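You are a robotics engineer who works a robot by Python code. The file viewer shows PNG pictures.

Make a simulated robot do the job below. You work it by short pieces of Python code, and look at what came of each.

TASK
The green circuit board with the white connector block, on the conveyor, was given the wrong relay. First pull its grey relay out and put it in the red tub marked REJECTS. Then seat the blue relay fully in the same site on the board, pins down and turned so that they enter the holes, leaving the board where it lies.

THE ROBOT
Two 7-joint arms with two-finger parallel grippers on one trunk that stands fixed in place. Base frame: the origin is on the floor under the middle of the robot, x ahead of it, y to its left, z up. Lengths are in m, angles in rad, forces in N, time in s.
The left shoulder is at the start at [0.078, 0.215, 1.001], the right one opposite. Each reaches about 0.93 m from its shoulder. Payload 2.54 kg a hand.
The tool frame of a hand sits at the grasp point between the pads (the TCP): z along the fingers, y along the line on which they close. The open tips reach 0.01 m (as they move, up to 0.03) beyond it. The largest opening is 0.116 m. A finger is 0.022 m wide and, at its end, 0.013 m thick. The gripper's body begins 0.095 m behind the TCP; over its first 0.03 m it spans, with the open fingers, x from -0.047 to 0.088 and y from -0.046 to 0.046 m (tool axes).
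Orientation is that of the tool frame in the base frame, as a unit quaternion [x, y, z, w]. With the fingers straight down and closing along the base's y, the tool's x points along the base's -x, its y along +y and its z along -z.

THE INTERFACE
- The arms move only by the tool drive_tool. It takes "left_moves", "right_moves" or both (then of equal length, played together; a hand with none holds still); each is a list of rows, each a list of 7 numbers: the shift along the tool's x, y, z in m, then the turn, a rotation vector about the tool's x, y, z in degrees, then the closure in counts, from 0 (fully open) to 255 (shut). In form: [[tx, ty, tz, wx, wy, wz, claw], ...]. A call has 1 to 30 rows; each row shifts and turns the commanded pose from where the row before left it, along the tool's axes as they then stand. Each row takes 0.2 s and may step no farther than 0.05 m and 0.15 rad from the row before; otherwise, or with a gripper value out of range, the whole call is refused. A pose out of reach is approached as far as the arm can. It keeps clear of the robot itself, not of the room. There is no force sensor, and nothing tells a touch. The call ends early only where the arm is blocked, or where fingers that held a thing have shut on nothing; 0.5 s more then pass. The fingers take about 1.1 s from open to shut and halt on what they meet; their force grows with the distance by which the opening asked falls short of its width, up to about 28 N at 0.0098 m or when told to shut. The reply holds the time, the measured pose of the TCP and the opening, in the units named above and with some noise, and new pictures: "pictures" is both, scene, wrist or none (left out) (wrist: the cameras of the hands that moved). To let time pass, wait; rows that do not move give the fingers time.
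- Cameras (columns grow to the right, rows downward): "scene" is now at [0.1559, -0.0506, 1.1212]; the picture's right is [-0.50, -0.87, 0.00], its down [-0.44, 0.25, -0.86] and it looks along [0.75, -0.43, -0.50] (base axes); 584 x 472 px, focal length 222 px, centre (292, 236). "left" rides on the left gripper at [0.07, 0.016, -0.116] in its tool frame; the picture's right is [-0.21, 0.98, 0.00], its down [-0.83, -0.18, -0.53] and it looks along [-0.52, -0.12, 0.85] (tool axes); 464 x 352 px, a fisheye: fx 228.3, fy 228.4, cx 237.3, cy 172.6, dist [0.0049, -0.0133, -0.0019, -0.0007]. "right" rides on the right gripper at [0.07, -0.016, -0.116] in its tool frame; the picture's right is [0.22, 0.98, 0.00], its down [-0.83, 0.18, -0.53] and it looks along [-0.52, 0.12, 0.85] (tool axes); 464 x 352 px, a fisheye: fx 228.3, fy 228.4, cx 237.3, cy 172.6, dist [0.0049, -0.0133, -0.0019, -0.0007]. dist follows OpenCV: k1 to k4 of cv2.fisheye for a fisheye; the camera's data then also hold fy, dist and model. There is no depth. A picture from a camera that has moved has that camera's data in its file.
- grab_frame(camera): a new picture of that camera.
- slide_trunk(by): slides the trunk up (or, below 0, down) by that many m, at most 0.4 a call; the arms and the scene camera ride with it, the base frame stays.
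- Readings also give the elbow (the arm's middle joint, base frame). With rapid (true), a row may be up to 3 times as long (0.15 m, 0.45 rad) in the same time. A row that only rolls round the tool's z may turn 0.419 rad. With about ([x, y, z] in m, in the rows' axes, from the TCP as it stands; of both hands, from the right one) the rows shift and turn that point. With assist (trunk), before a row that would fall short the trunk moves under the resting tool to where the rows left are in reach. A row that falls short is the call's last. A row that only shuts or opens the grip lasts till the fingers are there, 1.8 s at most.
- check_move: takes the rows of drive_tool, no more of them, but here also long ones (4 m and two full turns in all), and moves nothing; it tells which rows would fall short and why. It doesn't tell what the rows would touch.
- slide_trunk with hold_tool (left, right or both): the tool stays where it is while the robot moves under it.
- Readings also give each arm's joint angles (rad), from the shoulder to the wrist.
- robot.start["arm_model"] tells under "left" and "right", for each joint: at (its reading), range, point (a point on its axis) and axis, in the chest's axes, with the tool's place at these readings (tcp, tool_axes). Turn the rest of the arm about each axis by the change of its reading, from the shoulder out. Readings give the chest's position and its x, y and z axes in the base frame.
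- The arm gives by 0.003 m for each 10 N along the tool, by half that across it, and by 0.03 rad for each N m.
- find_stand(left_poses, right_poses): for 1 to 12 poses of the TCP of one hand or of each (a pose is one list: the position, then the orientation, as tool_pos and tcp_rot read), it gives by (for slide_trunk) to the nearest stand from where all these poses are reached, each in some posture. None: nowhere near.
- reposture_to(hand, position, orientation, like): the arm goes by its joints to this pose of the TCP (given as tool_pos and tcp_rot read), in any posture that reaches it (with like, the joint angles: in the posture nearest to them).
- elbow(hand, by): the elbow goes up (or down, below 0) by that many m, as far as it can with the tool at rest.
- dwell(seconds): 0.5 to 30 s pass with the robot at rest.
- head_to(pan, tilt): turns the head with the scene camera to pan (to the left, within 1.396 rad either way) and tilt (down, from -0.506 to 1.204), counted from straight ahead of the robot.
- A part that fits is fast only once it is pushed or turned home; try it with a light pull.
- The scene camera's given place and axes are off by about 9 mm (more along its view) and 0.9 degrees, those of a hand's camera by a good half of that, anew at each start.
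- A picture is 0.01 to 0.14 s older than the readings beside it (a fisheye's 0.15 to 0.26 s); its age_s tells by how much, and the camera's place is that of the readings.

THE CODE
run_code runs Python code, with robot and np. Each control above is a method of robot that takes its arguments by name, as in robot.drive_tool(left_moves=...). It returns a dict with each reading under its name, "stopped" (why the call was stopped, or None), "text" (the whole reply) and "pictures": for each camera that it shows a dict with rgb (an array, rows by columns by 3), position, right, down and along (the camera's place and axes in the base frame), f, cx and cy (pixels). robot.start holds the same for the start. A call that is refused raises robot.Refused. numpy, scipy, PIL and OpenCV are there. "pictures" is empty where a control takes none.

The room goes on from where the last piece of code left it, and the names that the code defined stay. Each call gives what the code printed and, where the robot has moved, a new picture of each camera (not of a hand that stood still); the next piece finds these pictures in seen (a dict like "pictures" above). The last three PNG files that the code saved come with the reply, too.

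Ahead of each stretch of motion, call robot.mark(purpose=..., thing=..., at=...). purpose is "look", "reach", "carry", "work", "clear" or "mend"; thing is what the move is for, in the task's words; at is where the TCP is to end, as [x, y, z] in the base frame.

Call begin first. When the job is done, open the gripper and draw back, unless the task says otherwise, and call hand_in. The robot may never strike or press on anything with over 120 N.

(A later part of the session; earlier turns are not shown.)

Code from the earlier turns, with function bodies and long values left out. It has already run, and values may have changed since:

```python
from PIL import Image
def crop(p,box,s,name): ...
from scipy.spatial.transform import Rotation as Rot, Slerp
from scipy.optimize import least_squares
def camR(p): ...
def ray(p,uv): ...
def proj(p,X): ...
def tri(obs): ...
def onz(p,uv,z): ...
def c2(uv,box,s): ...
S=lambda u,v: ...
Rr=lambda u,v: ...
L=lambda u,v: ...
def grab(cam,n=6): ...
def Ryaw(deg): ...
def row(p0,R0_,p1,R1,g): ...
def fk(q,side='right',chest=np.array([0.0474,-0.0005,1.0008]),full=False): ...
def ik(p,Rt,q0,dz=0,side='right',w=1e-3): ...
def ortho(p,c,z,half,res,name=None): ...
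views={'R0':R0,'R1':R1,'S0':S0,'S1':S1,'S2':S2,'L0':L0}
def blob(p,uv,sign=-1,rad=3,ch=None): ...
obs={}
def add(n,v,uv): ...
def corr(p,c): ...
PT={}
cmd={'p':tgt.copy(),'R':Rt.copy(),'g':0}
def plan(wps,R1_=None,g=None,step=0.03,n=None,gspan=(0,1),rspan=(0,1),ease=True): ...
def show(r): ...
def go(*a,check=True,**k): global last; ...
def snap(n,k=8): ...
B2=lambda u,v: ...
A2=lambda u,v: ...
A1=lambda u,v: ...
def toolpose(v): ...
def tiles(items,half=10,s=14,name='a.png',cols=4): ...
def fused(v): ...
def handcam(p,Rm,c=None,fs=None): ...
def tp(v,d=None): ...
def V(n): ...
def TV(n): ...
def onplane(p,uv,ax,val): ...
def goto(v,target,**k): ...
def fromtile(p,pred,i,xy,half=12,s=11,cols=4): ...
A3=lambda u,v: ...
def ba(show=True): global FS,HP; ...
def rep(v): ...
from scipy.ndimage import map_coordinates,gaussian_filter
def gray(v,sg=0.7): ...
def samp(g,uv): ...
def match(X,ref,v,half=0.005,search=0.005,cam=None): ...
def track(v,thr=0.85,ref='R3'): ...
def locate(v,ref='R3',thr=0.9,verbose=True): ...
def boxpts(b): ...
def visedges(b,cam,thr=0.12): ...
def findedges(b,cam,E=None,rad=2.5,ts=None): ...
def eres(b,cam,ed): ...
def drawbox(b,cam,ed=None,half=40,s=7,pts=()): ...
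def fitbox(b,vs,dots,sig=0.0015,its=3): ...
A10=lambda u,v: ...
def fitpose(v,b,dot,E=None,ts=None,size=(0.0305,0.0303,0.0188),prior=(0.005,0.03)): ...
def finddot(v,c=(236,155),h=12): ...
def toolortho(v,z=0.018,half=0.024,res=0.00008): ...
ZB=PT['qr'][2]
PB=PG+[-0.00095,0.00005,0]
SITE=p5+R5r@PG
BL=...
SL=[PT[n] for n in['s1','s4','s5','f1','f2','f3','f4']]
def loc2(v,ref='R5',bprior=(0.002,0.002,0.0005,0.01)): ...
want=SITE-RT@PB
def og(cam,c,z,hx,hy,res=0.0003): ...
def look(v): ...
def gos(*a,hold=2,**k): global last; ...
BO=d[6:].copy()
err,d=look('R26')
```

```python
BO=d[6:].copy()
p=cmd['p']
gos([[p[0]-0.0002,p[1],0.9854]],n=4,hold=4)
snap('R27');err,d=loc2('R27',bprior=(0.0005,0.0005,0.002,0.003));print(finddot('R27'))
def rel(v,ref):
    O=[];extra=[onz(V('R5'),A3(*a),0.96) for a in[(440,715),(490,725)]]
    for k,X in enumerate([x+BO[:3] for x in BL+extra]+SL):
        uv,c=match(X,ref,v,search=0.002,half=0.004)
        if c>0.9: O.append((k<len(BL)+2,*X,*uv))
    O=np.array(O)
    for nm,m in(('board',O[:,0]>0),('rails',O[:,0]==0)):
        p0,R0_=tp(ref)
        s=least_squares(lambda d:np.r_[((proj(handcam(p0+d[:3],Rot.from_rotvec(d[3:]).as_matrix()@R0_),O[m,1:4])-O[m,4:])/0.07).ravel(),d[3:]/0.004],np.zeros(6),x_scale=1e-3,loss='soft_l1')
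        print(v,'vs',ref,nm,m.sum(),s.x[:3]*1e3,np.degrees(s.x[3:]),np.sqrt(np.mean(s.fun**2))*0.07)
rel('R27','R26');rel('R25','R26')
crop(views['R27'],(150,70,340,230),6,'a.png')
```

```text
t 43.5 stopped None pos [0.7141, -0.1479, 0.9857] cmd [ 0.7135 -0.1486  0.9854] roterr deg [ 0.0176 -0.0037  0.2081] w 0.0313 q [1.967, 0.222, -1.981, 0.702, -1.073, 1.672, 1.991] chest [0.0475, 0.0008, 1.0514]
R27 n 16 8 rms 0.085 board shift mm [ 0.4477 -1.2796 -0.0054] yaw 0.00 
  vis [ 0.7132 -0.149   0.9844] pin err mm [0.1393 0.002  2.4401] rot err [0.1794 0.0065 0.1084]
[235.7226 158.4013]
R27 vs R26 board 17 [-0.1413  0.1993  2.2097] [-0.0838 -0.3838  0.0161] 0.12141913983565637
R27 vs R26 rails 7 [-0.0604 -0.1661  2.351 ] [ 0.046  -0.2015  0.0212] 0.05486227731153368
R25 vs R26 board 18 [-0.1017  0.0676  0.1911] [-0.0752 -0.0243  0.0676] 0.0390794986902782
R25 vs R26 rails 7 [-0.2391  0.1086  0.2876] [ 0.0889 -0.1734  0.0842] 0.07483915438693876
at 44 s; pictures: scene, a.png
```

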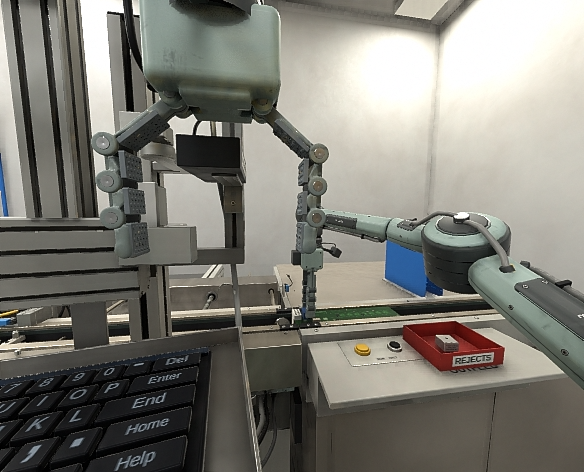

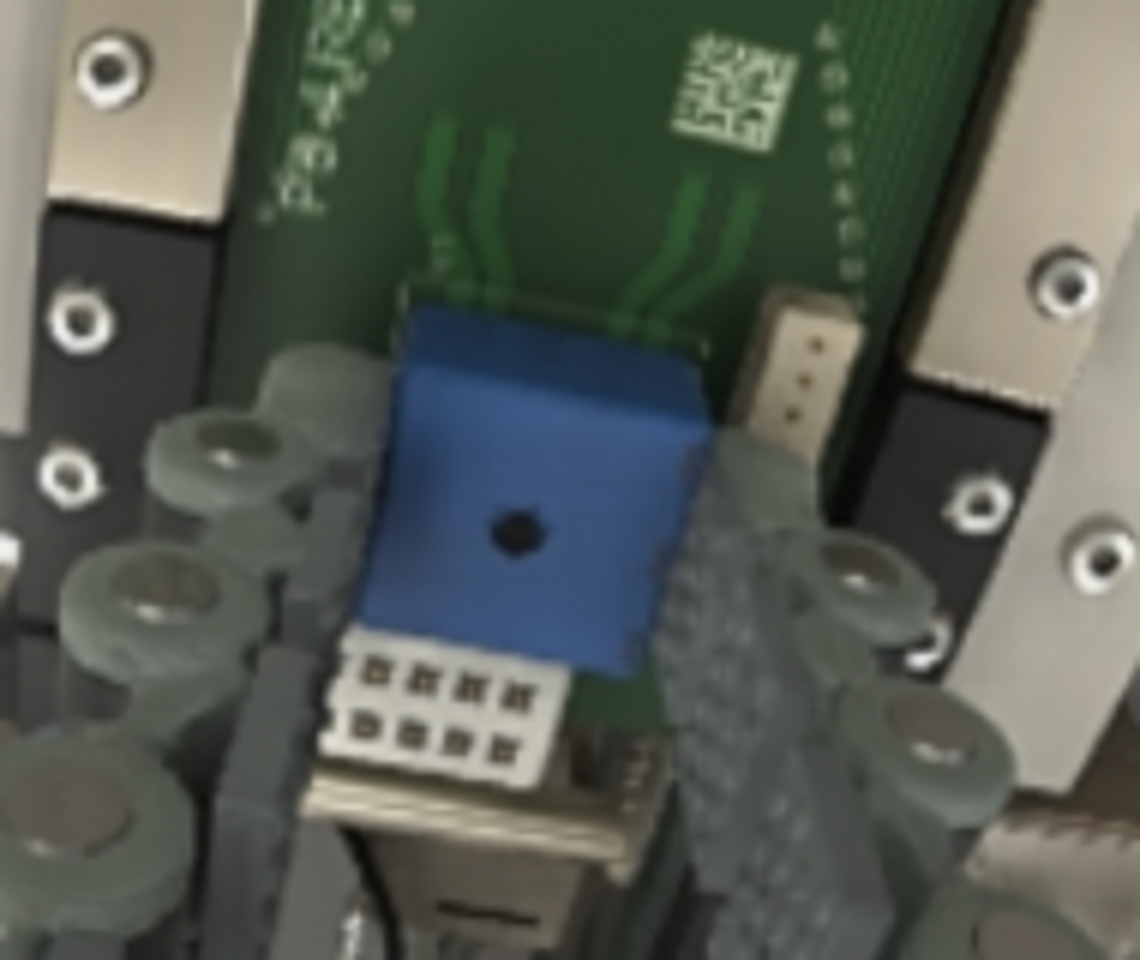

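```python
BO=d[6:].copy()
robot.mark(purpose='mend',thing='blue relay',at=[0.7135,-0.1486,0.9865])
p=cmd['p']
rows=[]
def seg(*a,**k):
    r_,new=plan(*a,**k);cmd.update(new);rows.extend(r_)
def grip(g): rows.append([0,0,0,0,0,0,g]);cmd['g']=g
seg([[p[0],p[1],0.9828]],n=2);grip(176);seg([[p[0],p[1],0.9865]],n=2)
last=robot.drive_tool(right_moves=rows);show(last)
err,d=look('R28')
last=robot.drive_tool(right_moves=[[0,0,0,0,0,0,255]]*3);cmd['g']=255;show(last)
err,d=look('R29')
GD=onz(V('R5'),finddot('R5'),PT['gdot'][2])
def seat(v,d):
    X=onplane(V(v),finddot(v),1,GD[1]+d[7]);print(v,'dot vs grey seat (mm), if centred in y',(X-GD-d[6:9])*1e3)
seat('R29',d)
crop(views['R29'],(150,70,340,230),6,'a.png')
```

```text
t 45.4 stopped None pos [0.713, -0.1495, 0.9871] cmd [ 0.7135 -0.1486  0.9865] roterr deg [0.1797 0.1589 0.1275] w 0.0369 q [1.965, 0.215, -1.979, 0.682, -1.073, 1.681, 1.984] chest [0.0474, 0.0008, 1.0514]
R28 n 16 8 rms 0.065 board shift mm [ 0.5596 -1.246  -0.0055] yaw -0.07 
  vis [ 0.7142 -0.1492  0.9833] pin err mm [ 0.8539 -0.2505  1.3686] rot err [0.1476 0.2397 0.1044]
[236.7396 158.1479]
t 46.5 stopped None pos [0.7128, -0.1475, 0.9885] cmd [ 0.7135 -0.1486  0.9865] roterr deg [0.1797 0.1589 0.1275] w 0.0311 q [1.965, 0.211, -1.979, 0.679, -1.073, 1.684, 1.984] chest [0.0472, 0.0007, 1.0515]
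R29 n 16 8 rms 0.103 board shift mm [ 0.5874 -1.1739  0.0203] yaw -0.11 
  vis [ 0.7136 -0.1488  0.9869] pin err mm [0.2202 0.0978 4.952 ] rot err [0.1229 0.2031 0.1678]
[235.3478 155.2026]
R29 dot vs grey seat (mm), if centred in y [0.5895 0.     0.6714]
at 47 s; pictures: scene, a.png
```

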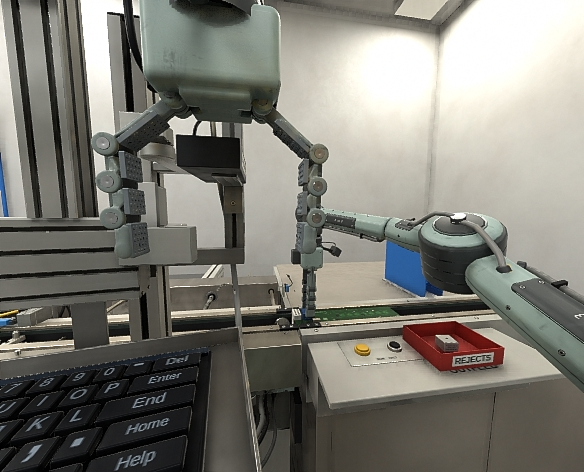

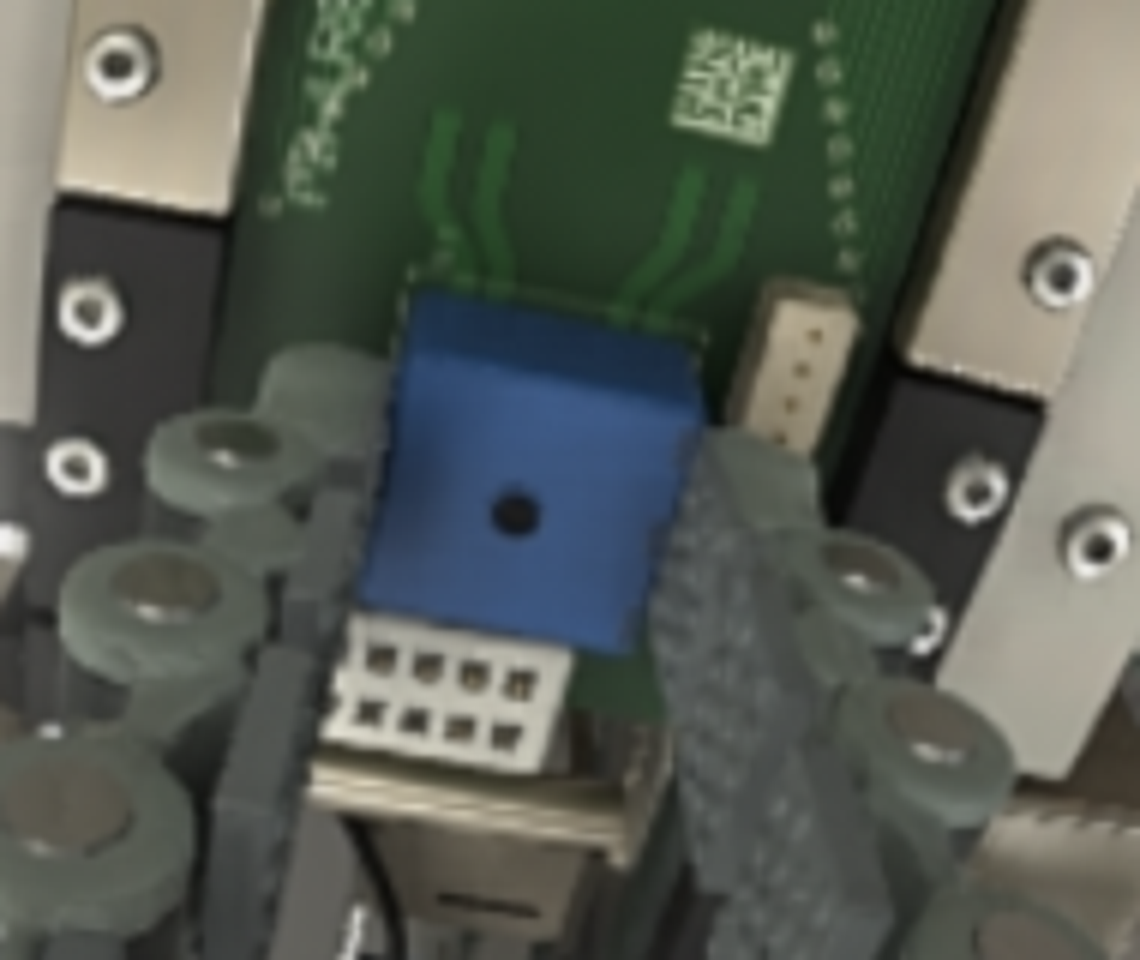

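```python
BO=d[6:].copy()
robot.mark(purpose='work',thing='blue relay',at=[0.7135,-0.1486,0.986])
p=cmd['p']
gos([[p[0],p[1],0.9795]],n=4,hold=4)
err,d=look('R30');seat('R30',d);rel('R30','R29')
ims=[ortho(V(v),SITE+(d[6:9] if v!='R5' else 0)+[0,-0.002,0],ZB,0.03,0.0001) for v in('R5','R30')]
Image.fromarray(np.clip(np.hstack(ims)*1.6,0,255).astype(np.uint8)).save('a.png')
```

```text
t 48.2 stopped None pos [0.7125, -0.1475, 0.9883] cmd [ 0.7135 -0.1486  0.9795] roterr deg [ 0.2609 -0.2462  0.1256] w 0.0311 q [1.967, 0.218, -1.977, 0.693, -1.075, 1.674, 1.99] chest [0.0467, -0.0001, 1.0518]
R30 n 16 8 rms 0.103 board shift mm [ 0.5891 -1.1784  0.0015] yaw -0.13 
  vis [ 0.7132 -0.1489  0.9867] pin err mm [0.1465 0.0876 4.7933] rot err [ 0.196  -0.2197  0.1723]
[235.2782 155.224 ]
R30 dot vs grey seat (mm), if centred in y [ 0.4064 -0.      0.501 ]
R30 vs R29 board 18 [-0.3668 -0.0723 -0.1214] [ 0.1022 -0.4299  0.001 ] 0.044097587937421426
R30 vs R29 rails 7 [-0.2834 -0.021  -0.1683] [ 0.0279 -0.3195  0.0059] 0.0621740978555788
at 48 s; pictures: scene, a.png
```

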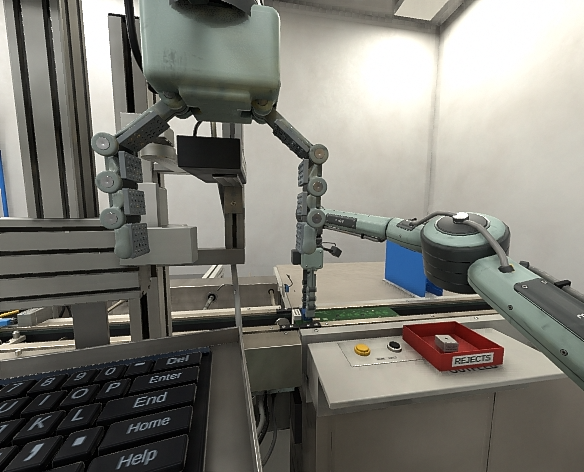

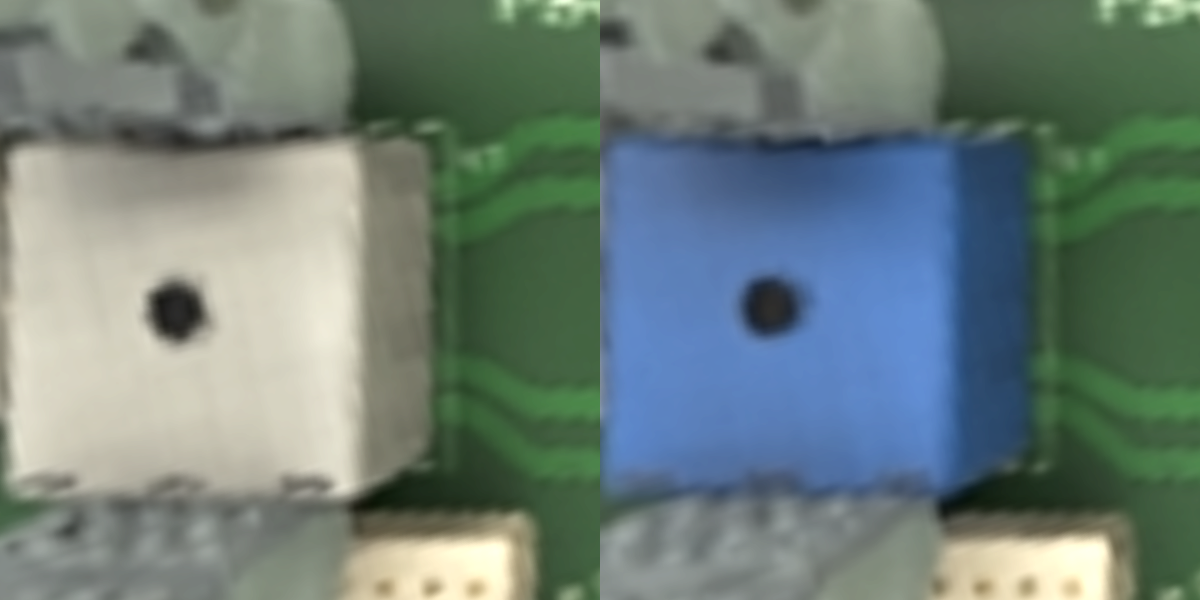

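```python
p=cmd['p']
gos([[p[0],p[1],0.9888]],n=5,hold=4)
snap('R31');err,d=loc2('R31',bprior=(0.0005,0.0005,0.002,0.003));print(finddot('R31'));seat('R31',d);rel('R31','R29');rel('R31','R30')
```

```text
t 50.1 stopped None pos [0.7141, -0.1505, 0.9898] cmd [ 0.7135 -0.1486  0.9888] roterr deg [0.0986 0.24   0.128 ] w 0.0311 q [1.967, 0.215, -1.976, 0.679, -1.073, 1.686, 1.981] chest [0.0481, -0.0004, 1.0511]
R31 n 16 8 rms 0.100 board shift mm [ 0.5238 -2.3233  0.1568] yaw -0.08 
  vis [ 0.7135 -0.15    0.9883] pin err mm [ 0.2372 -0.0397  6.1707] rot err [0.0404 0.1442 0.1246]
[235.3116 155.226 ]
R31 dot vs grey seat (mm), if centred in y [0.5854 0.     1.7237]
R31 vs R29 board 18 [-0.0716 -0.2236  1.2527] [ 0.131  -0.1223 -0.0582] 0.08200079316461979
R31 vs R29 rails 7 [-0.1561 -1.2674  1.3592] [-0.0166 -0.1379 -0.0182] 0.07036065188232998
R31 vs R30 board 18 [ 0.2541 -0.1246  1.3865] [ 0.0045  0.2465 -0.0602] 0.08826731890399127
R31 vs R30 rails 7 [ 0.1404 -1.2244  1.5502] [-0.0829  0.2062 -0.0424] 0.07571777552120251
at 50 s; pictures: scene
```

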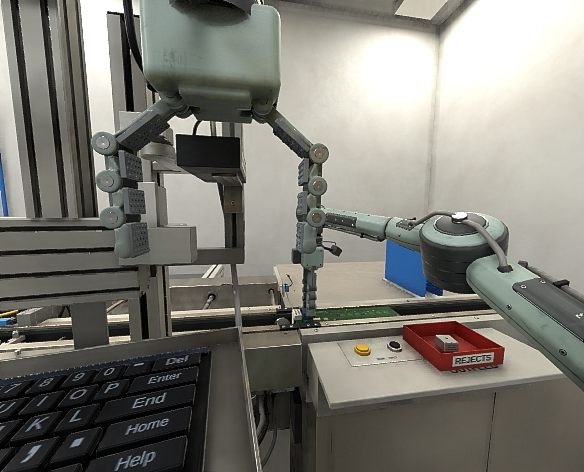

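```python
robot.mark(purpose='mend',thing='blue relay',at=[0.7135,-0.1475,0.998])
gos([cmd['p']+[-0.0002,0.0019,-0.0005]],n=2,hold=3)
BO=d[6:].copy();BO[1]+=0.0018;BO[2]=0
snap('R32');err,d=loc2('R32',bprior=(0.001,0.002,0.0003,0.003));BO=d[6:].copy();rel('R32','R31')
E32=err.copy()
p=cmd['p'].copy();rows=[]
seg([p+[0,0,0.012]],n=4);seg([p+[0,0,0.0048]],n=3);rows+=[[0,0,0,0,0,0,255]]*3
last=robot.drive_tool(right_moves=rows);show(last)
err,d=look('R33')
```

```text
t 51.2 stopped None pos [0.7149, -0.1476, 0.9884] cmd [ 0.7133 -0.1467  0.9883] roterr deg [0.0986 0.24   0.128 ] w 0.0311 q [1.965, 0.209, -1.976, 0.677, -1.073, 1.686, 1.984] chest [0.0481, -0.0005, 1.0511]
R32 n 16 8 rms 0.099 board shift mm [ 0.5942 -0.3014  0.0448] yaw -0.14 
  vis [ 0.7137 -0.148   0.9874] pin err mm [0.2138 0.0799 5.3883] rot err [0.1499 0.2873 0.2462]
R32 vs R31 board 18 [ 0.0439  0.175  -0.8684] [-0.0788  0.1248  0.1467] 0.07803470641256281
R32 vs R31 rails 7 [ 0.2457  2.0822 -0.958 ] [0.1318 0.2546 0.0787] 0.08033808552287709
t 53.3 stopped None pos [0.7134, -0.1467, 0.9949] cmd [ 0.7133 -0.1467  0.9931] roterr deg [0.0986 0.24   0.128 ] w 0.0311 q [1.972, 0.209, -1.972, 0.675, -1.073, 1.695, 1.984] chest [0.0481, -0.0004, 1.0511]
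R33 n 16 8 rms 0.067 board shift mm [ 0.2742 -0.08    0.1663] yaw -0.16 
  vis [ 0.7126 -0.1478  0.9925] pin err mm [-0.4078  0.0149 10.4251] rot err [0.1533 0.1716 0.2174]
[235.3144 155.1999]
at 53 s; pictures: scene, right
```

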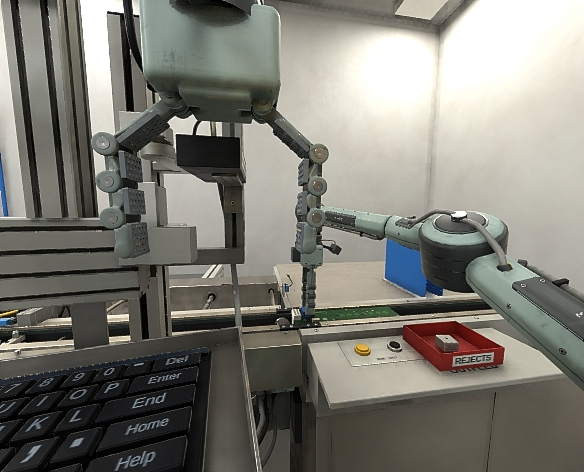

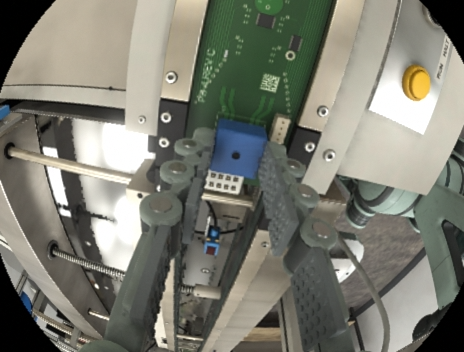

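```python
BO=d[6:].copy();BO[2]=0
PB=PB+tp('R33')[1].T@np.array([-0.0002,-0.00002,-0.00485])
robot.mark(purpose='work',thing='blue relay',at=[0.7133,-0.1477,0.9867])
gos([cmd['p']+[0.00035,0,-0.0032]],n=2,hold=3)
err,d=look('R34')
```

```text
t 54.4 stopped None pos [0.7126, -0.1484, 0.9924] cmd [ 0.7136 -0.1467  0.9899] roterr deg [ 0.1797 -0.0031  0.1268] w 0.0311 q [1.97, 0.215, -1.972, 0.686, -1.075, 1.686, 1.99] chest [0.0478, -0.0003, 1.0512]
R34 n 16 8 rms 0.071 board shift mm [ 0.1989 -0.0947  0.0958] yaw -0.13 
  vis [ 0.7124 -0.1478  0.9903] pin err mm [-0.6029  0.016   3.4598] rot err [ 0.1363 -0.0086  0.1856]
[235.3076 155.2129]
at 54 s; pictures: scene
```

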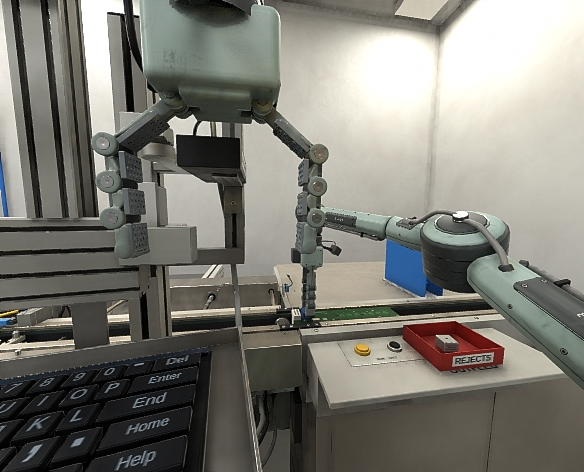

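```python
gos([cmd['p']+[0.0007,0,0]],n=2,hold=3)
err,d=look('R35')
```

```text
t 55.5 stopped None pos [0.7142, -0.1474, 0.9904] cmd [ 0.7143 -0.1467  0.9899] roterr deg [ 0.0177 -0.1653  0.1266] w 0.0311 q [1.969, 0.213, -1.974, 0.688, -1.079, 1.682, 1.991] chest [0.0481, -0.0004, 1.0511]
R35 n 16 8 rms 0.107 board shift mm [0.5847 0.0144 0.1198] yaw -0.24 
  vis [ 0.7135 -0.1475  0.9889] pin err mm [0.0043 0.0569 2.0102] rot err [-0.0313  0.0379  0.2822]
[235.3178 155.2031]
at 56 s; pictures: scene
```

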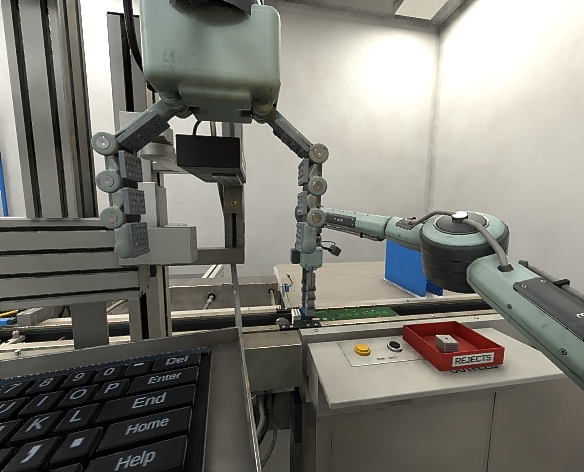

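```python
BO=d[6:].copy();BO[2]=0
p=cmd['p']
gos([[p[0]-0.0003,p[1],0.976]],n=6,hold=4)
err,d=look('R36');seat('R36',d);rel('R36','R30')
```

```text
t 57.6 stopped None pos [0.7128, -0.1475, 0.9889] cmd [ 0.714  -0.1467  0.976 ] roterr deg [ 0.0982 -0.408   0.0443] w 0.0311 q [1.965, 0.22, -1.972, 0.7, -1.08, 1.672, 1.997] chest [0.0471, -0.0008, 1.0506]
R36 n 16 8 rms 0.077 board shift mm [0.2333 0.109  0.0245] yaw -0.11 
  vis [ 0.7126 -0.1476  0.9867] pin err mm [-0.1684  0.0273 -0.0668] rot err [ 0.1709 -0.3819  0.0543]
[235.2658 155.22  ]
R36 dot vs grey seat (mm), if centred in y [ 0.1888 -0.      0.4265]
R36 vs R30 board 18 [-0.3744  0.143   0.0016] [-0.2231 -0.3737 -0.1689] 0.09257282106955377
R36 vs R30 rails 7 [-0.5158  1.2446  0.0052] [ 0.0143 -0.032  -0.0684] 0.08130837304273261
at 58 s; pictures: scene
```

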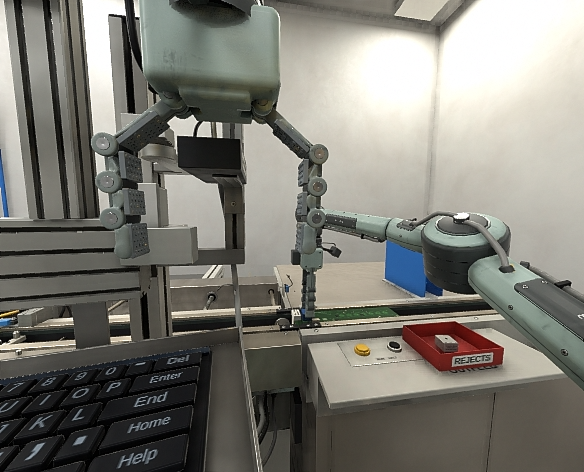

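```python
def yedges(v,sh):
    cam=V(v);Y=np.asarray(cam['rgb'])@[0.299,0.587,0.114];out=[]
    for z,y0 in((ZB+0.0005,-0.1627),(0.9645,-0.1627),(0.9645,-0.1318)):
        ys=y0+np.arange(-0.0012,0.0012,0.00002);xs=SITE[0]+(np.linspace(-0.011,0.011,60) if y0<-0.15 else np.linspace(-0.0135,-0.0115,10))
        X=np.stack(np.broadcast_arrays(xs[:,None],ys[None,:],z),-1)+sh;uv=proj(cam,X)
        pr=map_coordinates(Y,[uv[...,1],uv[...,0]],order=3).mean(0);g=np.abs(np.gradient(pr));w=np.clip(g-0.5*g.max(),0,None)
        out.append((ys*w).sum()/w.sum())
    D=onz(cam,finddot(v),PT['gdot'][2])-sh
    print(v,np.round(np.array(out)*1e3,2),np.round(D[:2]*1e3,2))
for v in('R3','R4','R5','R26','R29','R30','R36'):
    BO=np.zeros(4) if v in('R3','R4','R5') else np.array([0.0005,-0.001 if v!='R36' else 0,0,0])
    e,dd=loc2(v) if v!='R5' else (0,np.zeros(10));yedges(v,dd[6:9])
BO=dd[6:].copy()
```

```text
R3 n 15 7 rms 0.072 board shift mm [ 0.0375 -0.0008  0.0856] yaw -0.06 
  vis [ 0.718  -0.1486  0.9869] pin err mm [ 5.3722 -1.4833  0.0074] rot err [-0.5856 -0.2673  0.0486]
R3 [-162.34 -162.6  -132.12] [ 713.71 -147.63]
R4 n 16 8 rms 0.059 board shift mm [-0.0097  0.0854 -0.0993] yaw -0.03 
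  vis [ 0.7111 -0.147   0.982 ] pin err mm [-1.6045  0.0897 -4.7021] rot err [-0.5445 -0.1624  0.0354]
R4 [-162.4  -162.79 -132.17] [ 713.77 -147.67]
R5 [-162.42 -162.8  -132.23] [ 713.74 -147.68]
R26 n 16 8 rms 0.084 board shift mm [ 0.5079 -1.0484 -0.2478] yaw -0.06 
  vis [ 0.7133 -0.1489  0.982 ] pin err mm [-0.2009 -0.1375 -4.4988] rot err [0.1442 0.1496 0.1256]
R26 [-163.22 -162.84 -132.07] [ 713.87 -148.02]
R29 n 16 8 rms 0.103 board shift mm [ 0.5925 -1.175   0.0291] yaw -0.12 
  vis [ 0.7136 -0.1488  0.9869] pin err mm [0.0129 0.0749 0.0948] rot err [0.1164 0.1973 0.1728]
R29 [-163.43 -162.31 -131.75] [ 714.25 -147.31]
R30 n 16 8 rms 0.103 board shift mm [ 0.5893 -1.1777 -0.002 ] yaw -0.13 
  vis [ 0.7132 -0.1489  0.9867] pin err mm [-0.0205  0.071  -0.0554] rot err [ 0.197  -0.219   0.1726]
R30 [-163.41 -162.42 -131.95] [ 714.1  -147.41]
R36 n 16 8 rms 0.077 board shift mm [0.2251 0.1112 0.0206] yaw -0.10 
  vis [ 0.7126 -0.1476  0.9867] pin err mm [-0.1615  0.0272 -0.0623] rot err [ 0.1782 -0.3759  0.0465]
R36 [-163.42 -162.4  -131.93] [ 713.89 -147.44]
at 58 s; pictures: none, as the robot has not moved
```

```python
p=cmd['p']
gos([[p[0]-0.0002,p[1],0.9884]],n=6,hold=4)
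snap('R37');err,d=loc2('R37',bprior=(0.0005,0.001,0.002,0.003));print(finddot('R37'));seat('R37',d);rel('R37','R36')
```

```text
t 59.7 stopped None pos [0.7135, -0.1477, 0.9903] cmd [ 0.7138 -0.1467  0.9884] roterr deg [ 0.0983 -0.0835 -0.0354] w 0.0311 q [1.969, 0.216, -1.97, 0.691, -1.08, 1.681, 1.993] chest [0.0482, 0.0001, 1.0521]
R37 n 16 8 rms 0.082 board shift mm [0.5507 0.0549 0.0691] yaw -0.11 
  vis [ 0.7133 -0.1478  0.9887] pin err mm [ 0.0917 -0.2278  1.8059] rot err [ 0.0435 -0.1749  0.1062]
[235.3171 155.2203]
R37 dot vs grey seat (mm), if centred in y [0.4654 0.     1.902 ]
R37 vs R36 board 18 [ 0.1336 -0.1472  1.8417] [-0.1232 -0.1155  0.0833] 0.08636148295611262
R37 vs R36 rails 7 [ 0.6151 -0.3004  1.8882] [-0.0164  0.0506  0.0269] 0.08161445923545117
at 60 s; pictures: scene
```

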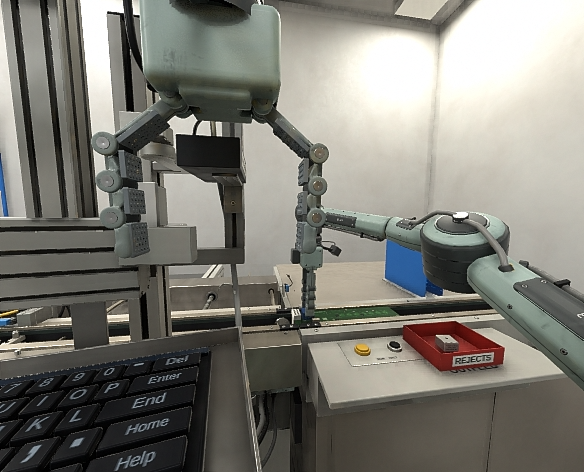

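```python
BO=d[6:].copy();BO[2]=0
robot.mark(purpose='work',thing='blue relay',at=[0.7133,-0.1477,0.9867])
p=cmd['p'].copy();rows=[]
seg([p+[0,0,0.028]],n=5);seg([[p[0]+0.0002,p[1],0.9925]],n=4);seg([[p[0]+0.0002,p[1],0.9897]],n=2);rows+=[[0,0,0,0,0,0,255]]*3
last=robot.drive_tool(right_moves=rows);show(last)
snap('R38');err,d=loc2('R38',bprior=(0.001,0.002,0.0003,0.003));print(finddot('R38'))
```

```text
t 62.6 stopped None pos [0.7142, -0.147, 0.9929] cmd [ 0.714  -0.1467  0.9897] roterr deg [ 0.0172 -0.327   0.0448] w 0.0311 q [1.981, 0.206, -2.011, 0.682, -1.044, 1.672, 1.983] chest [0.048, 0.0001, 1.0519]
R38 n 16 8 rms 0.074 board shift mm [ 0.5846 -0.1421  0.033 ] yaw -0.16 
  vis [ 0.7142 -0.1476  0.9904] pin err mm [1.0168 0.1758 3.5755] rot err [ 0.0868 -0.3391  0.1472]
[235.2939 155.2143]
at 63 s; pictures: scene
```

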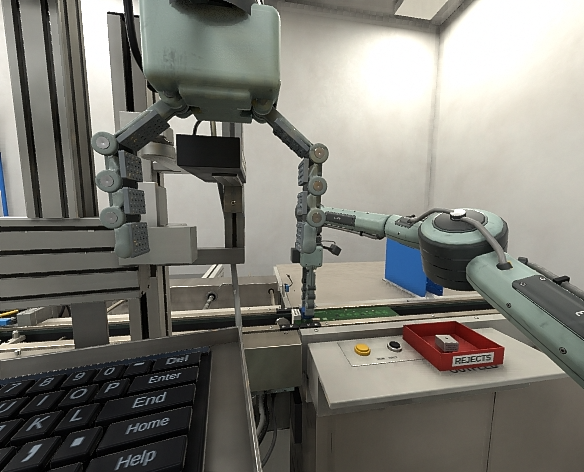

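```python
BO=d[6:].copy();BO[2]=0
gos([cmd['p']+[-0.0011,-0.00025,0]],n=3,hold=3)
err,d=look('R39')
```

```text
t 63.9 stopped None pos [0.7134, -0.1463, 0.9914] cmd [ 0.7129 -0.147   0.9897] roterr deg [ 0.0178 -0.3273  0.1259] w 0.0311 q [1.984, 0.209, -2.011, 0.691, -1.044, 1.67, 1.986] chest [0.048, 0.0001, 1.0519]
R39 n 16 8 rms 0.081 board shift mm [ 0.5306 -0.0793 -0.1107] yaw -0.09 
  vis [ 0.7131 -0.1476  0.9903] pin err mm [-0.1123  0.1666  3.6667] rot err [ 0.1099 -0.1924  0.1029]
[235.2889 155.2317]
at 64 s; pictures: scene
```

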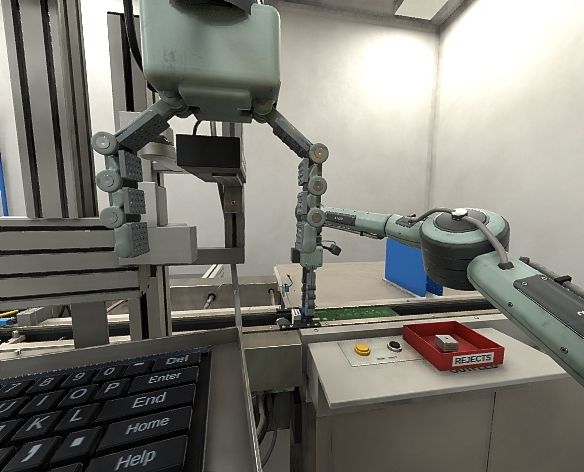

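```python
gos([cmd['p']+[0.00005,-0.0003,-0.0012]],n=1,hold=3)
err,d=look('R40')
```

```text
t 64.8 stopped None pos [0.7141, -0.1481, 0.9897] cmd [ 0.713  -0.1473  0.9885] roterr deg [ 0.0173 -0.1646 -0.0355] w 0.0311 q [1.981, 0.213, -2.012, 0.695, -1.045, 1.667, 1.986] chest [0.0482, 0.0001, 1.0518]
R40 n 16 8 rms 0.095 board shift mm [ 0.599  -0.7509  0.1054] yaw -0.13 
  vis [ 0.7134 -0.1484  0.9876] pin err mm [ 0.0329 -0.0584  0.6944] rot err [-0.0287 -0.0413  0.103 ]
[235.2851 155.2376]
at 65 s; pictures: scene, right
```

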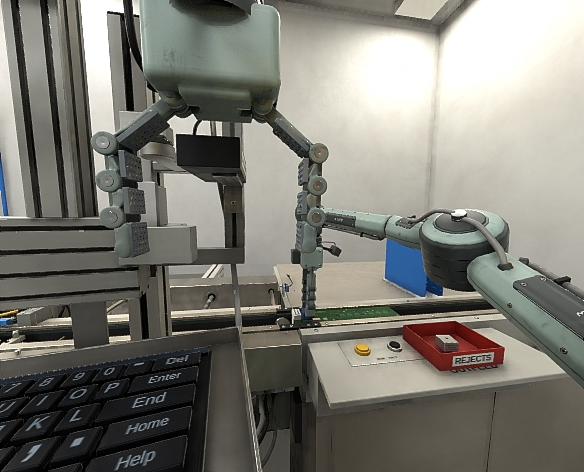

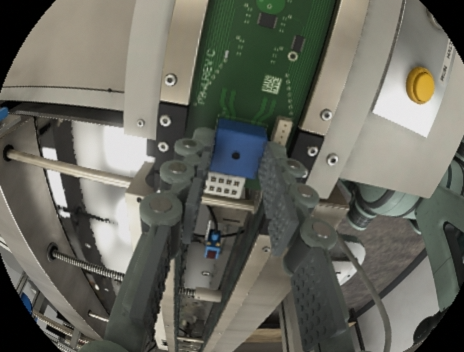

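```python
BO=d[6:].copy();BO[2]=0
p=cmd['p'].copy()
gos([[p[0]+0.0002,p[1],0.9765]],n=5,hold=6)
err,d=look('R41');seat('R41',d);BO=d[6:].copy()
gos([[p[0],p[1],0.9858]],n=5,hold=3)
err,d=look('R42');rel('R42','R41')
k=43
while tp('R%d'%(k-1))[0][2]-tp('R41')[0][2]<0.0004 and cmd['p'][2]<0.9884:
    gos([cmd['p']+[0,0,0.0007]],n=1,hold=3)
    v='R%d'%k;snap(v);err,d=loc2(v,bprior=(0.0005,0.001,0.002,0.003));rel(v,'R41');k+=1
```

```text
t 67.1 stopped None pos [0.7139, -0.1479, 0.9892] cmd [ 0.7132 -0.1473  0.9765] roterr deg [ 0.0174 -0.6508 -0.0375] w 0.0311 q [1.976, 0.213, -2.009, 0.693, -1.047, 1.662, 1.988] chest [0.0453, 0.0013, 1.0503]
R41 n 16 8 rms 0.093 board shift mm [ 0.5545 -0.7382  0.0179] yaw -0.12 
  vis [ 0.7131 -0.1483  0.9867] pin err mm [ 0.0809  0.1031 -0.0656] rot err [ 0.0922 -0.4337 -0.0306]
[235.2641 155.2081]
R41 dot vs grey seat (mm), if centred in y [0.4368 0.     0.6177]
t 68.8 stopped None pos [0.714, -0.1477, 0.9893] cmd [ 0.713  -0.1473  0.9858] roterr deg [-0.1447 -0.4888 -0.0363] w 0.0311 q [1.979, 0.213, -2.009, 0.698, -1.049, 1.665, 1.991] chest [0.0479, -0.0001, 1.0512]
R42 n 16 8 rms 0.105 board shift mm [ 0.5624 -0.7191  0.0548] yaw -0.12 
  vis [ 0.7132 -0.1482  0.9868] pin err mm [ 0.0984  0.0902 -0.0706] rot err [-0.0801 -0.3295 -0.001 ]
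[235.3017 155.2659]
R42 vs R41 board 18 [0.1201 0.0098 0.0563] [-0.0362  0.1397  0.0235] 0.03084219502139083
R42 vs R41 rails 7 [0.0524 0.1566 0.0302] [-0.2076  0.0486  0.0126] 0.024074406572296016
t 69.7 stopped None pos [0.714, -0.1477, 0.9893] cmd [ 0.713  -0.1473  0.9865] roterr deg [-0.1447 -0.4888 -0.0363] w 0.0311 q [1.979, 0.213, -2.009, 0.698, -1.049, 1.665, 1.991] chest [0.0479, -0.0001, 1.0512]
R43 n 16 8 rms 0.104 board shift mm [ 0.5599 -0.7015  0.0593] yaw -0.11 
  vis [ 0.7132 -0.1481  0.9868] pin err mm [ 0.0961  0.0888 -0.0803] rot err [-0.097  -0.3382  0.0038]
R43 vs R41 board 18 [0.1171 0.0196 0.051 ] [-0.05    0.136   0.0262] 0.028015547667553254
R43 vs R41 rails 7 [0.061  0.1974 0.0185] [-0.2477  0.0619  0.033 ] 0.025434897951374696
t 70.6 stopped None pos [0.7127, -0.1479, 0.9891] cmd [ 0.713  -0.1473  0.9872] roterr deg [-0.0638 -0.2457 -0.0356] w 0.0311 q [1.979, 0.211, -2.011, 0.696, -1.049, 1.665, 1.991] chest [0.048, -0.0001, 1.0512]
R44 n 16 8 rms 0.104 board shift mm [ 0.5841 -0.6902  0.0798] yaw -0.11 
  vis [ 0.7133 -0.1481  0.9868] pin err mm [ 0.081   0.0907 -0.0796] rot err [-0.1473 -0.2575  0.016 ]
R44 vs R41 board 18 [0.1334 0.0554 0.0636] [-0.0941  0.1627  0.0297] 0.03064298634742755
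R44 vs R41 rails 7 [0.1189 0.2236 0.0588] [-0.2618  0.1307  0.0394] 0.03439609391848598
t 71.5 stopped None pos [0.7128, -0.1474, 0.9891] cmd [ 0.713  -0.1473  0.9879] roterr deg [ 0.0173 -0.1646 -0.0355] w 0.0311 q [1.979, 0.209, -2.009, 0.693, -1.049, 1.669, 1.99] chest [0.0482, -0.0002, 1.0512]
R45 n 16 8 rms 0.106 board shift mm [0.5342 0.1478 0.1223] yaw -0.03 
  vis [ 0.7133 -0.1472  0.9869] pin err mm [0.0644 0.0917 0.0108] rot err [-0.166  -0.1961 -0.0038]
R45 vs R41 board 18 [0.1487 0.1184 0.1062] [-0.1707  0.2049  0.0157] 0.03507268214392946
R45 vs R41 rails 7 [0.116  1.1182 0.164 ] [-0.3332  0.1949  0.1032] 0.034982995156681934
t 72.4 stopped None pos [0.713, -0.1475, 0.9896] cmd [ 0.713  -0.1473  0.9886] roterr deg [-0.1449 -0.0026 -0.0343] w 0.0311 q [1.976, 0.204, -2.009, 0.681, -1.047, 1.676, 1.983] chest [0.0481, -0.0001, 1.0511]
R46 n 16 8 rms 0.094 board shift mm [0.5592 0.1485 0.1843] yaw -0.02 
  vis [ 0.7135 -0.1473  0.9874] pin err mm [0.0928 0.0876 0.4028] rot err [-0.0953  0.0196  0.0179]
R46 vs R41 board 18 [0.2464 0.0616 0.4887] [-0.0953  0.2945  0.0334] 0.05809971634866963
R46 vs R41 rails 7 [0.2953 1.0528 0.5931] [-0.2311  0.3795  0.1214] 0.05449677029735762
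at 72 s; pictures: scene
```

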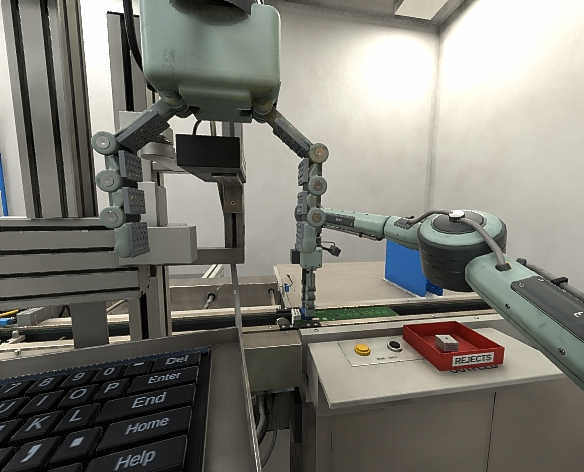

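```python
BO=d[6:].copy();BO[2]=0
p=cmd['p'].copy();rows=[]
seg([[p[0],p[1],0.9848]],n=2);rows+=[[0,0,0,0,0,0,255]]*3
last=robot.drive_tool(right_moves=rows);show(last)
err,d=look('R47');BO=d[6:].copy()
assert err[2]<0.0002
robot.mark(purpose='clear',thing='blue relay',at=[0.60,-0.22,1.11])
rows=[];grip(165)
seg([[p[0],p[1],1.008],[0.707,-0.149,1.04]],g=130,n=5,gspan=(0.4,1));rows+=[[0,0,0,0,0,0,130]]*2
last=robot.drive_tool(right_moves=rows);show(last)
snap('R48');err,d=loc2('R48',ref='R2');BO=d[6:].copy()
for v,sh in(('R2',np.zeros(3)),('R48',d[6:9])):
    print(v,onz(V(v),blob(views[v],proj(V(v),PT['gdot']+sh),rad=5),PT['gdot'][2]+sh[2])-sh)
ims=[ortho(V(v),SITE+(d[6:9] if v!='R2' else 0),ZB,0.036,0.00012) for v in('R2','R48')]
Image.fromarray(np.clip(np.hstack(ims)*1.3,0,255).astype(np.uint8)).save('a.png')
```

```text
t 73.5 stopped None pos [0.7128, -0.1476, 0.989] cmd [ 0.713  -0.1473  0.9848] roterr deg [ 0.0988 -0.2463  0.126 ] w 0.0311 q [1.977, 0.211, -2.007, 0.691, -1.047, 1.667, 1.988] chest [0.0476, -0.0, 1.0512]
R47 n 16 8 rms 0.106 board shift mm [0.5644 0.1872 0.0007] yaw -0.01 
  vis [ 0.7134 -0.1474  0.9868] pin err mm [ 0.1255  0.0995 -0.0026] rot err [ 0.1548 -0.1487 -0.036 ]
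[235.3007 155.2621]
t 75.7 stopped None pos [0.7068, -0.1492, 1.0409] cmd [ 0.707 -0.149  1.04 ] roterr deg [ 0.1798 -0.3273  0.1255] w 0.0564 q [2.032, 0.176, -1.988, 0.597, -1.038, 1.768, 1.948] chest [0.0483, -0.0, 1.0511]
R48 n 15 8 rms 0.163 board shift mm [ 0.5068  0.0409 -0.2739] yaw 0.10 
  vis [ 0.7071 -0.1503  1.0401] pin err mm [-6.2257 -2.5434 53.6079] rot err [ 0.1854 -0.0478 -0.1305]
R2 [ 0.7138 -0.1473  0.9659]
R48 [ 0.7142 -0.147   0.9659]
at 76 s; pictures: scene, right, a.png
```

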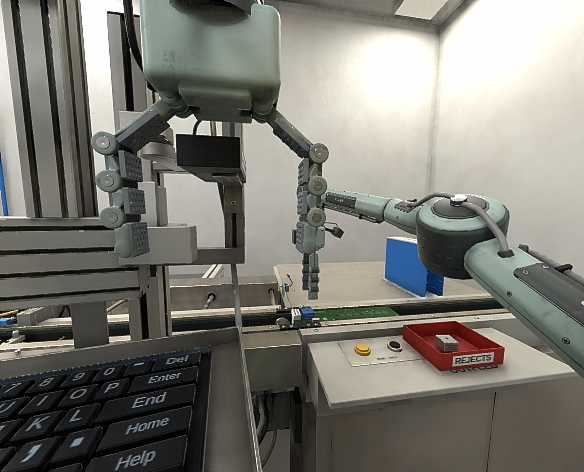

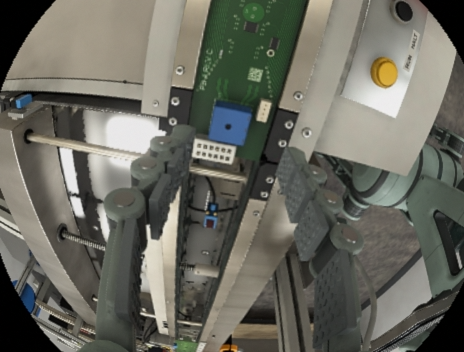

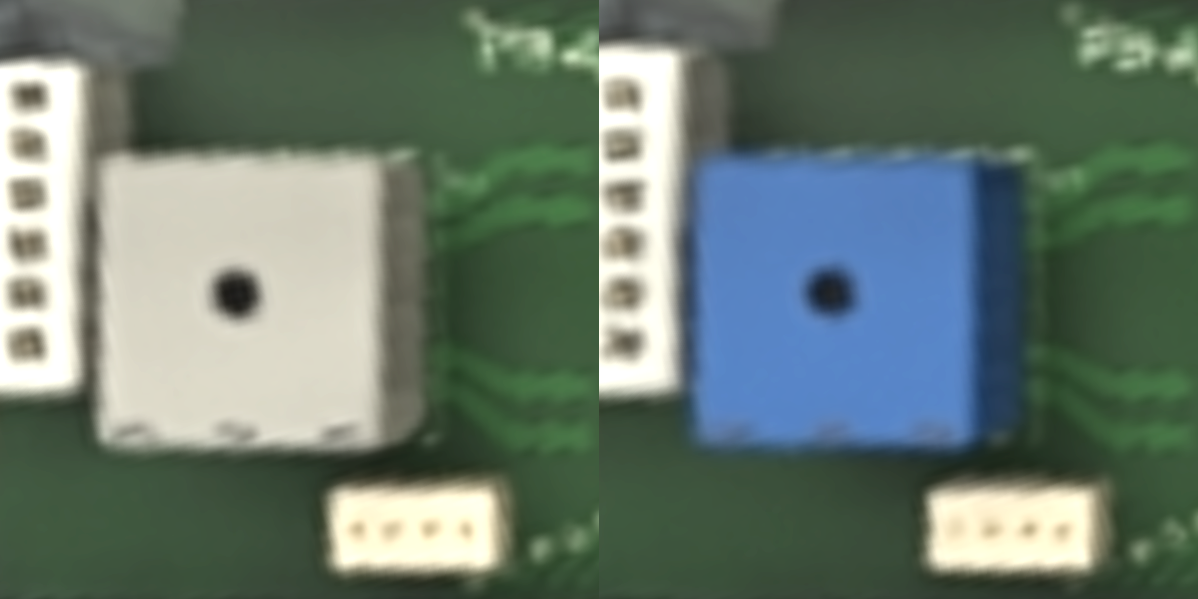

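```python
gos([[0.60,-0.22,1.10]],g=0,step=0.035,hold=2)
snap('R49');snap('S49')
BO[2]=0
err,d2=loc2('R49',ref='R1',bprior=(0.0002,0.0002,0.0001,0.002))
u48=blob(views['R48'],proj(V('R48'),PT['gdot']+d[6:9]),rad=5);u49=blob(views['R49'],proj(V('R49'),PT['gdot']+d2[6:9]),rad=4)
print('blue',tri([(V('R48'),u48),(V('R49'),u49)]),'grey',tri([(V('R2'),obs['gdot']['R2']),(V('R1'),obs['gdot']['R1'])]))
u=u49.astype(int);crop(views['R49'],(u[0]-50,u[1]-50,u[0]+50,u[1]+50),9,'a.png')
ims=[np.array(Image.fromarray(np.clip(views[v]['rgb'],0,255).astype(np.uint8)).crop((265,285,525,385)).resize((1300,500),Image.BICUBIC)) for v in('S2','S49')]
Image.fromarray(np.vstack(ims)).save('b.png')
```

```text
t 77.6 stopped None pos [0.5977, -0.2198, 1.1011] cmd [ 0.6  -0.22  1.1 ] roterr deg [ 0.0983 -0.2456 -0.036 ] w 0.1163 q [2.283, 0.564, -1.96, 1.189, -1.019, 1.81, 2.145] chest [0.0481, -0.0, 1.0512]
R49 n 15 7 rms 0.196 board shift mm [ 0.4899  0.2612 -0.0044] yaw 0.18 
  vis [ 0.5981 -0.2219  1.1016] pin err mm [-115.1731  -74.2735  114.846 ] rot err [ 0.289  -0.0557 -0.1694]
blue (array([ 0.7149, -0.1454,  0.9575]), [array([-0.3, -1.8]), array([0.2, 1.2])]) grey (array([ 0.7138, -0.1471,  0.9656]), [array([0. , 0.1]), array([ 0. , -0.1])])
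at 78 s; pictures: scene, right, a.png, b.png
```

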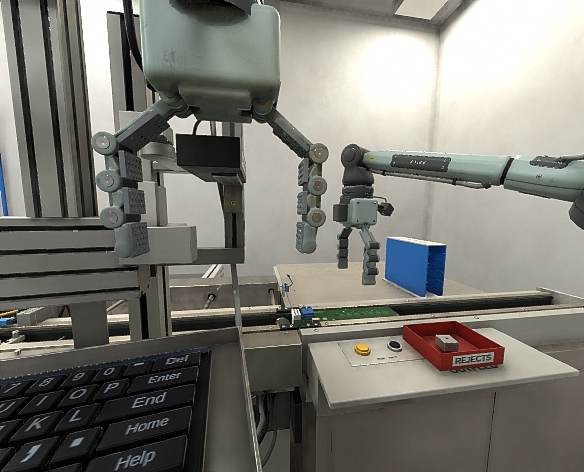

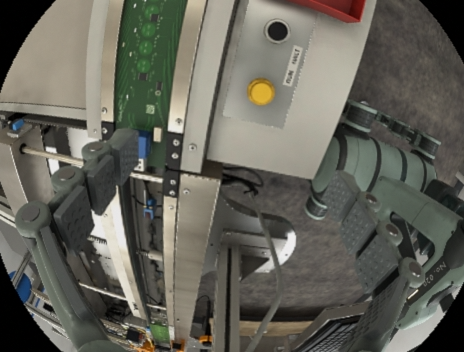

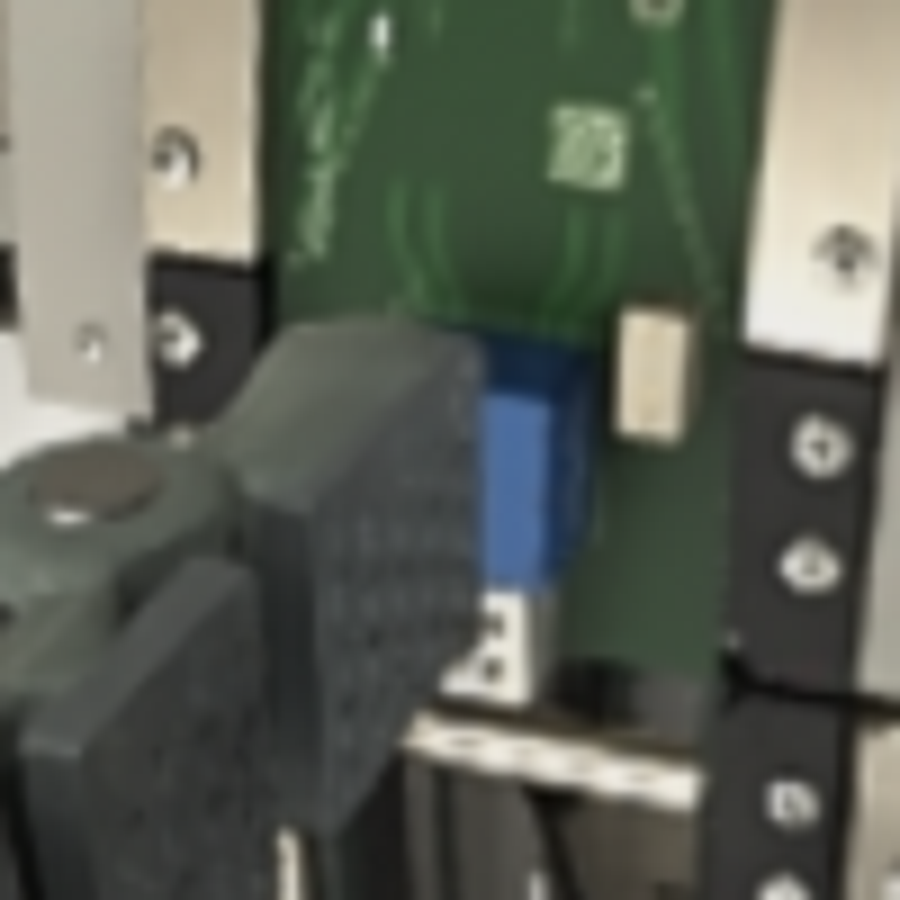

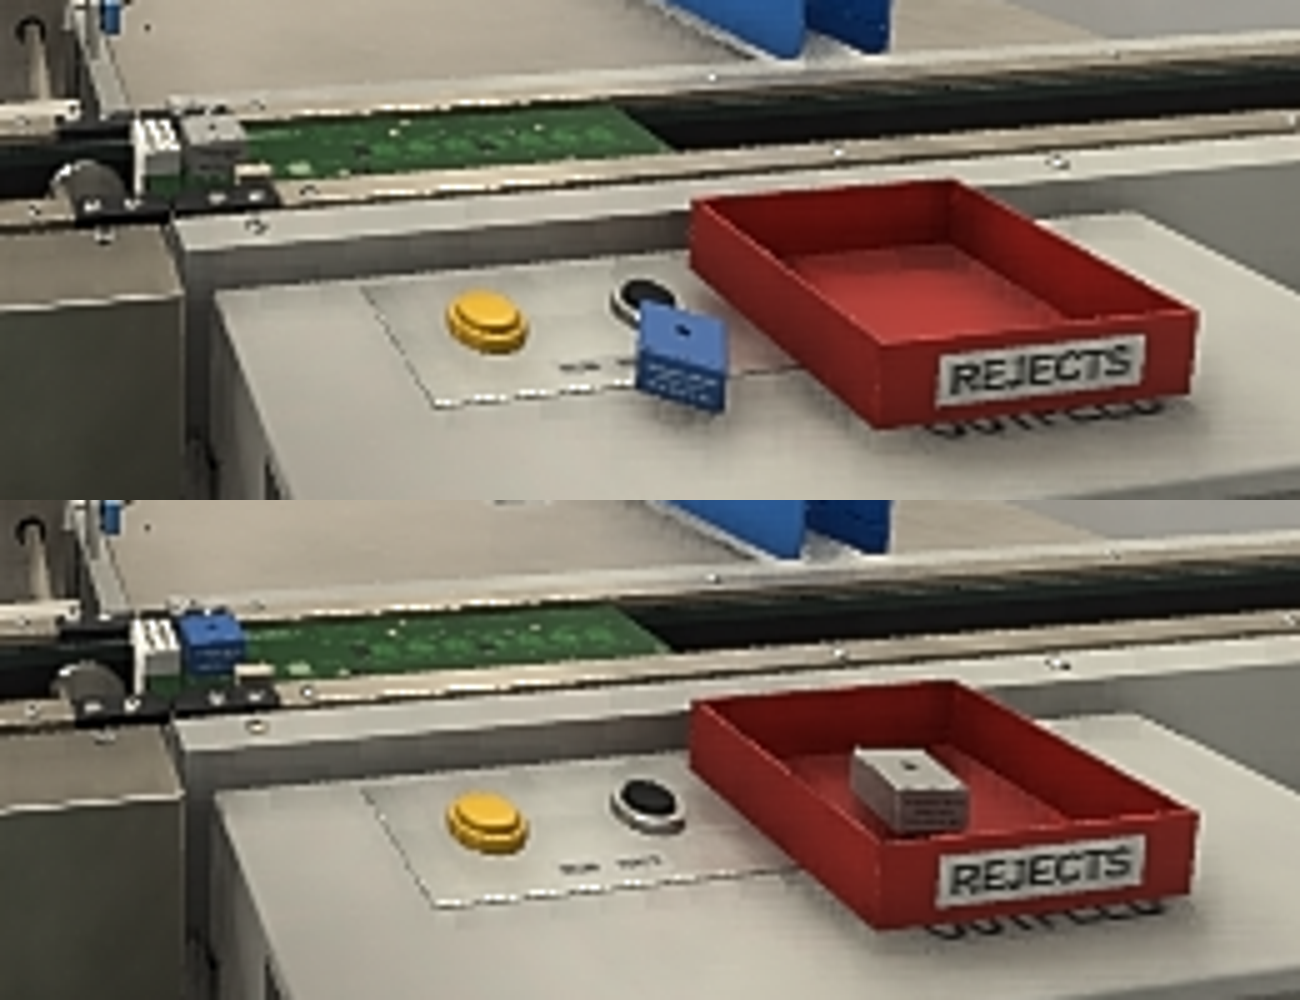

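Request:
hand_in()

```text
Handed in.
```

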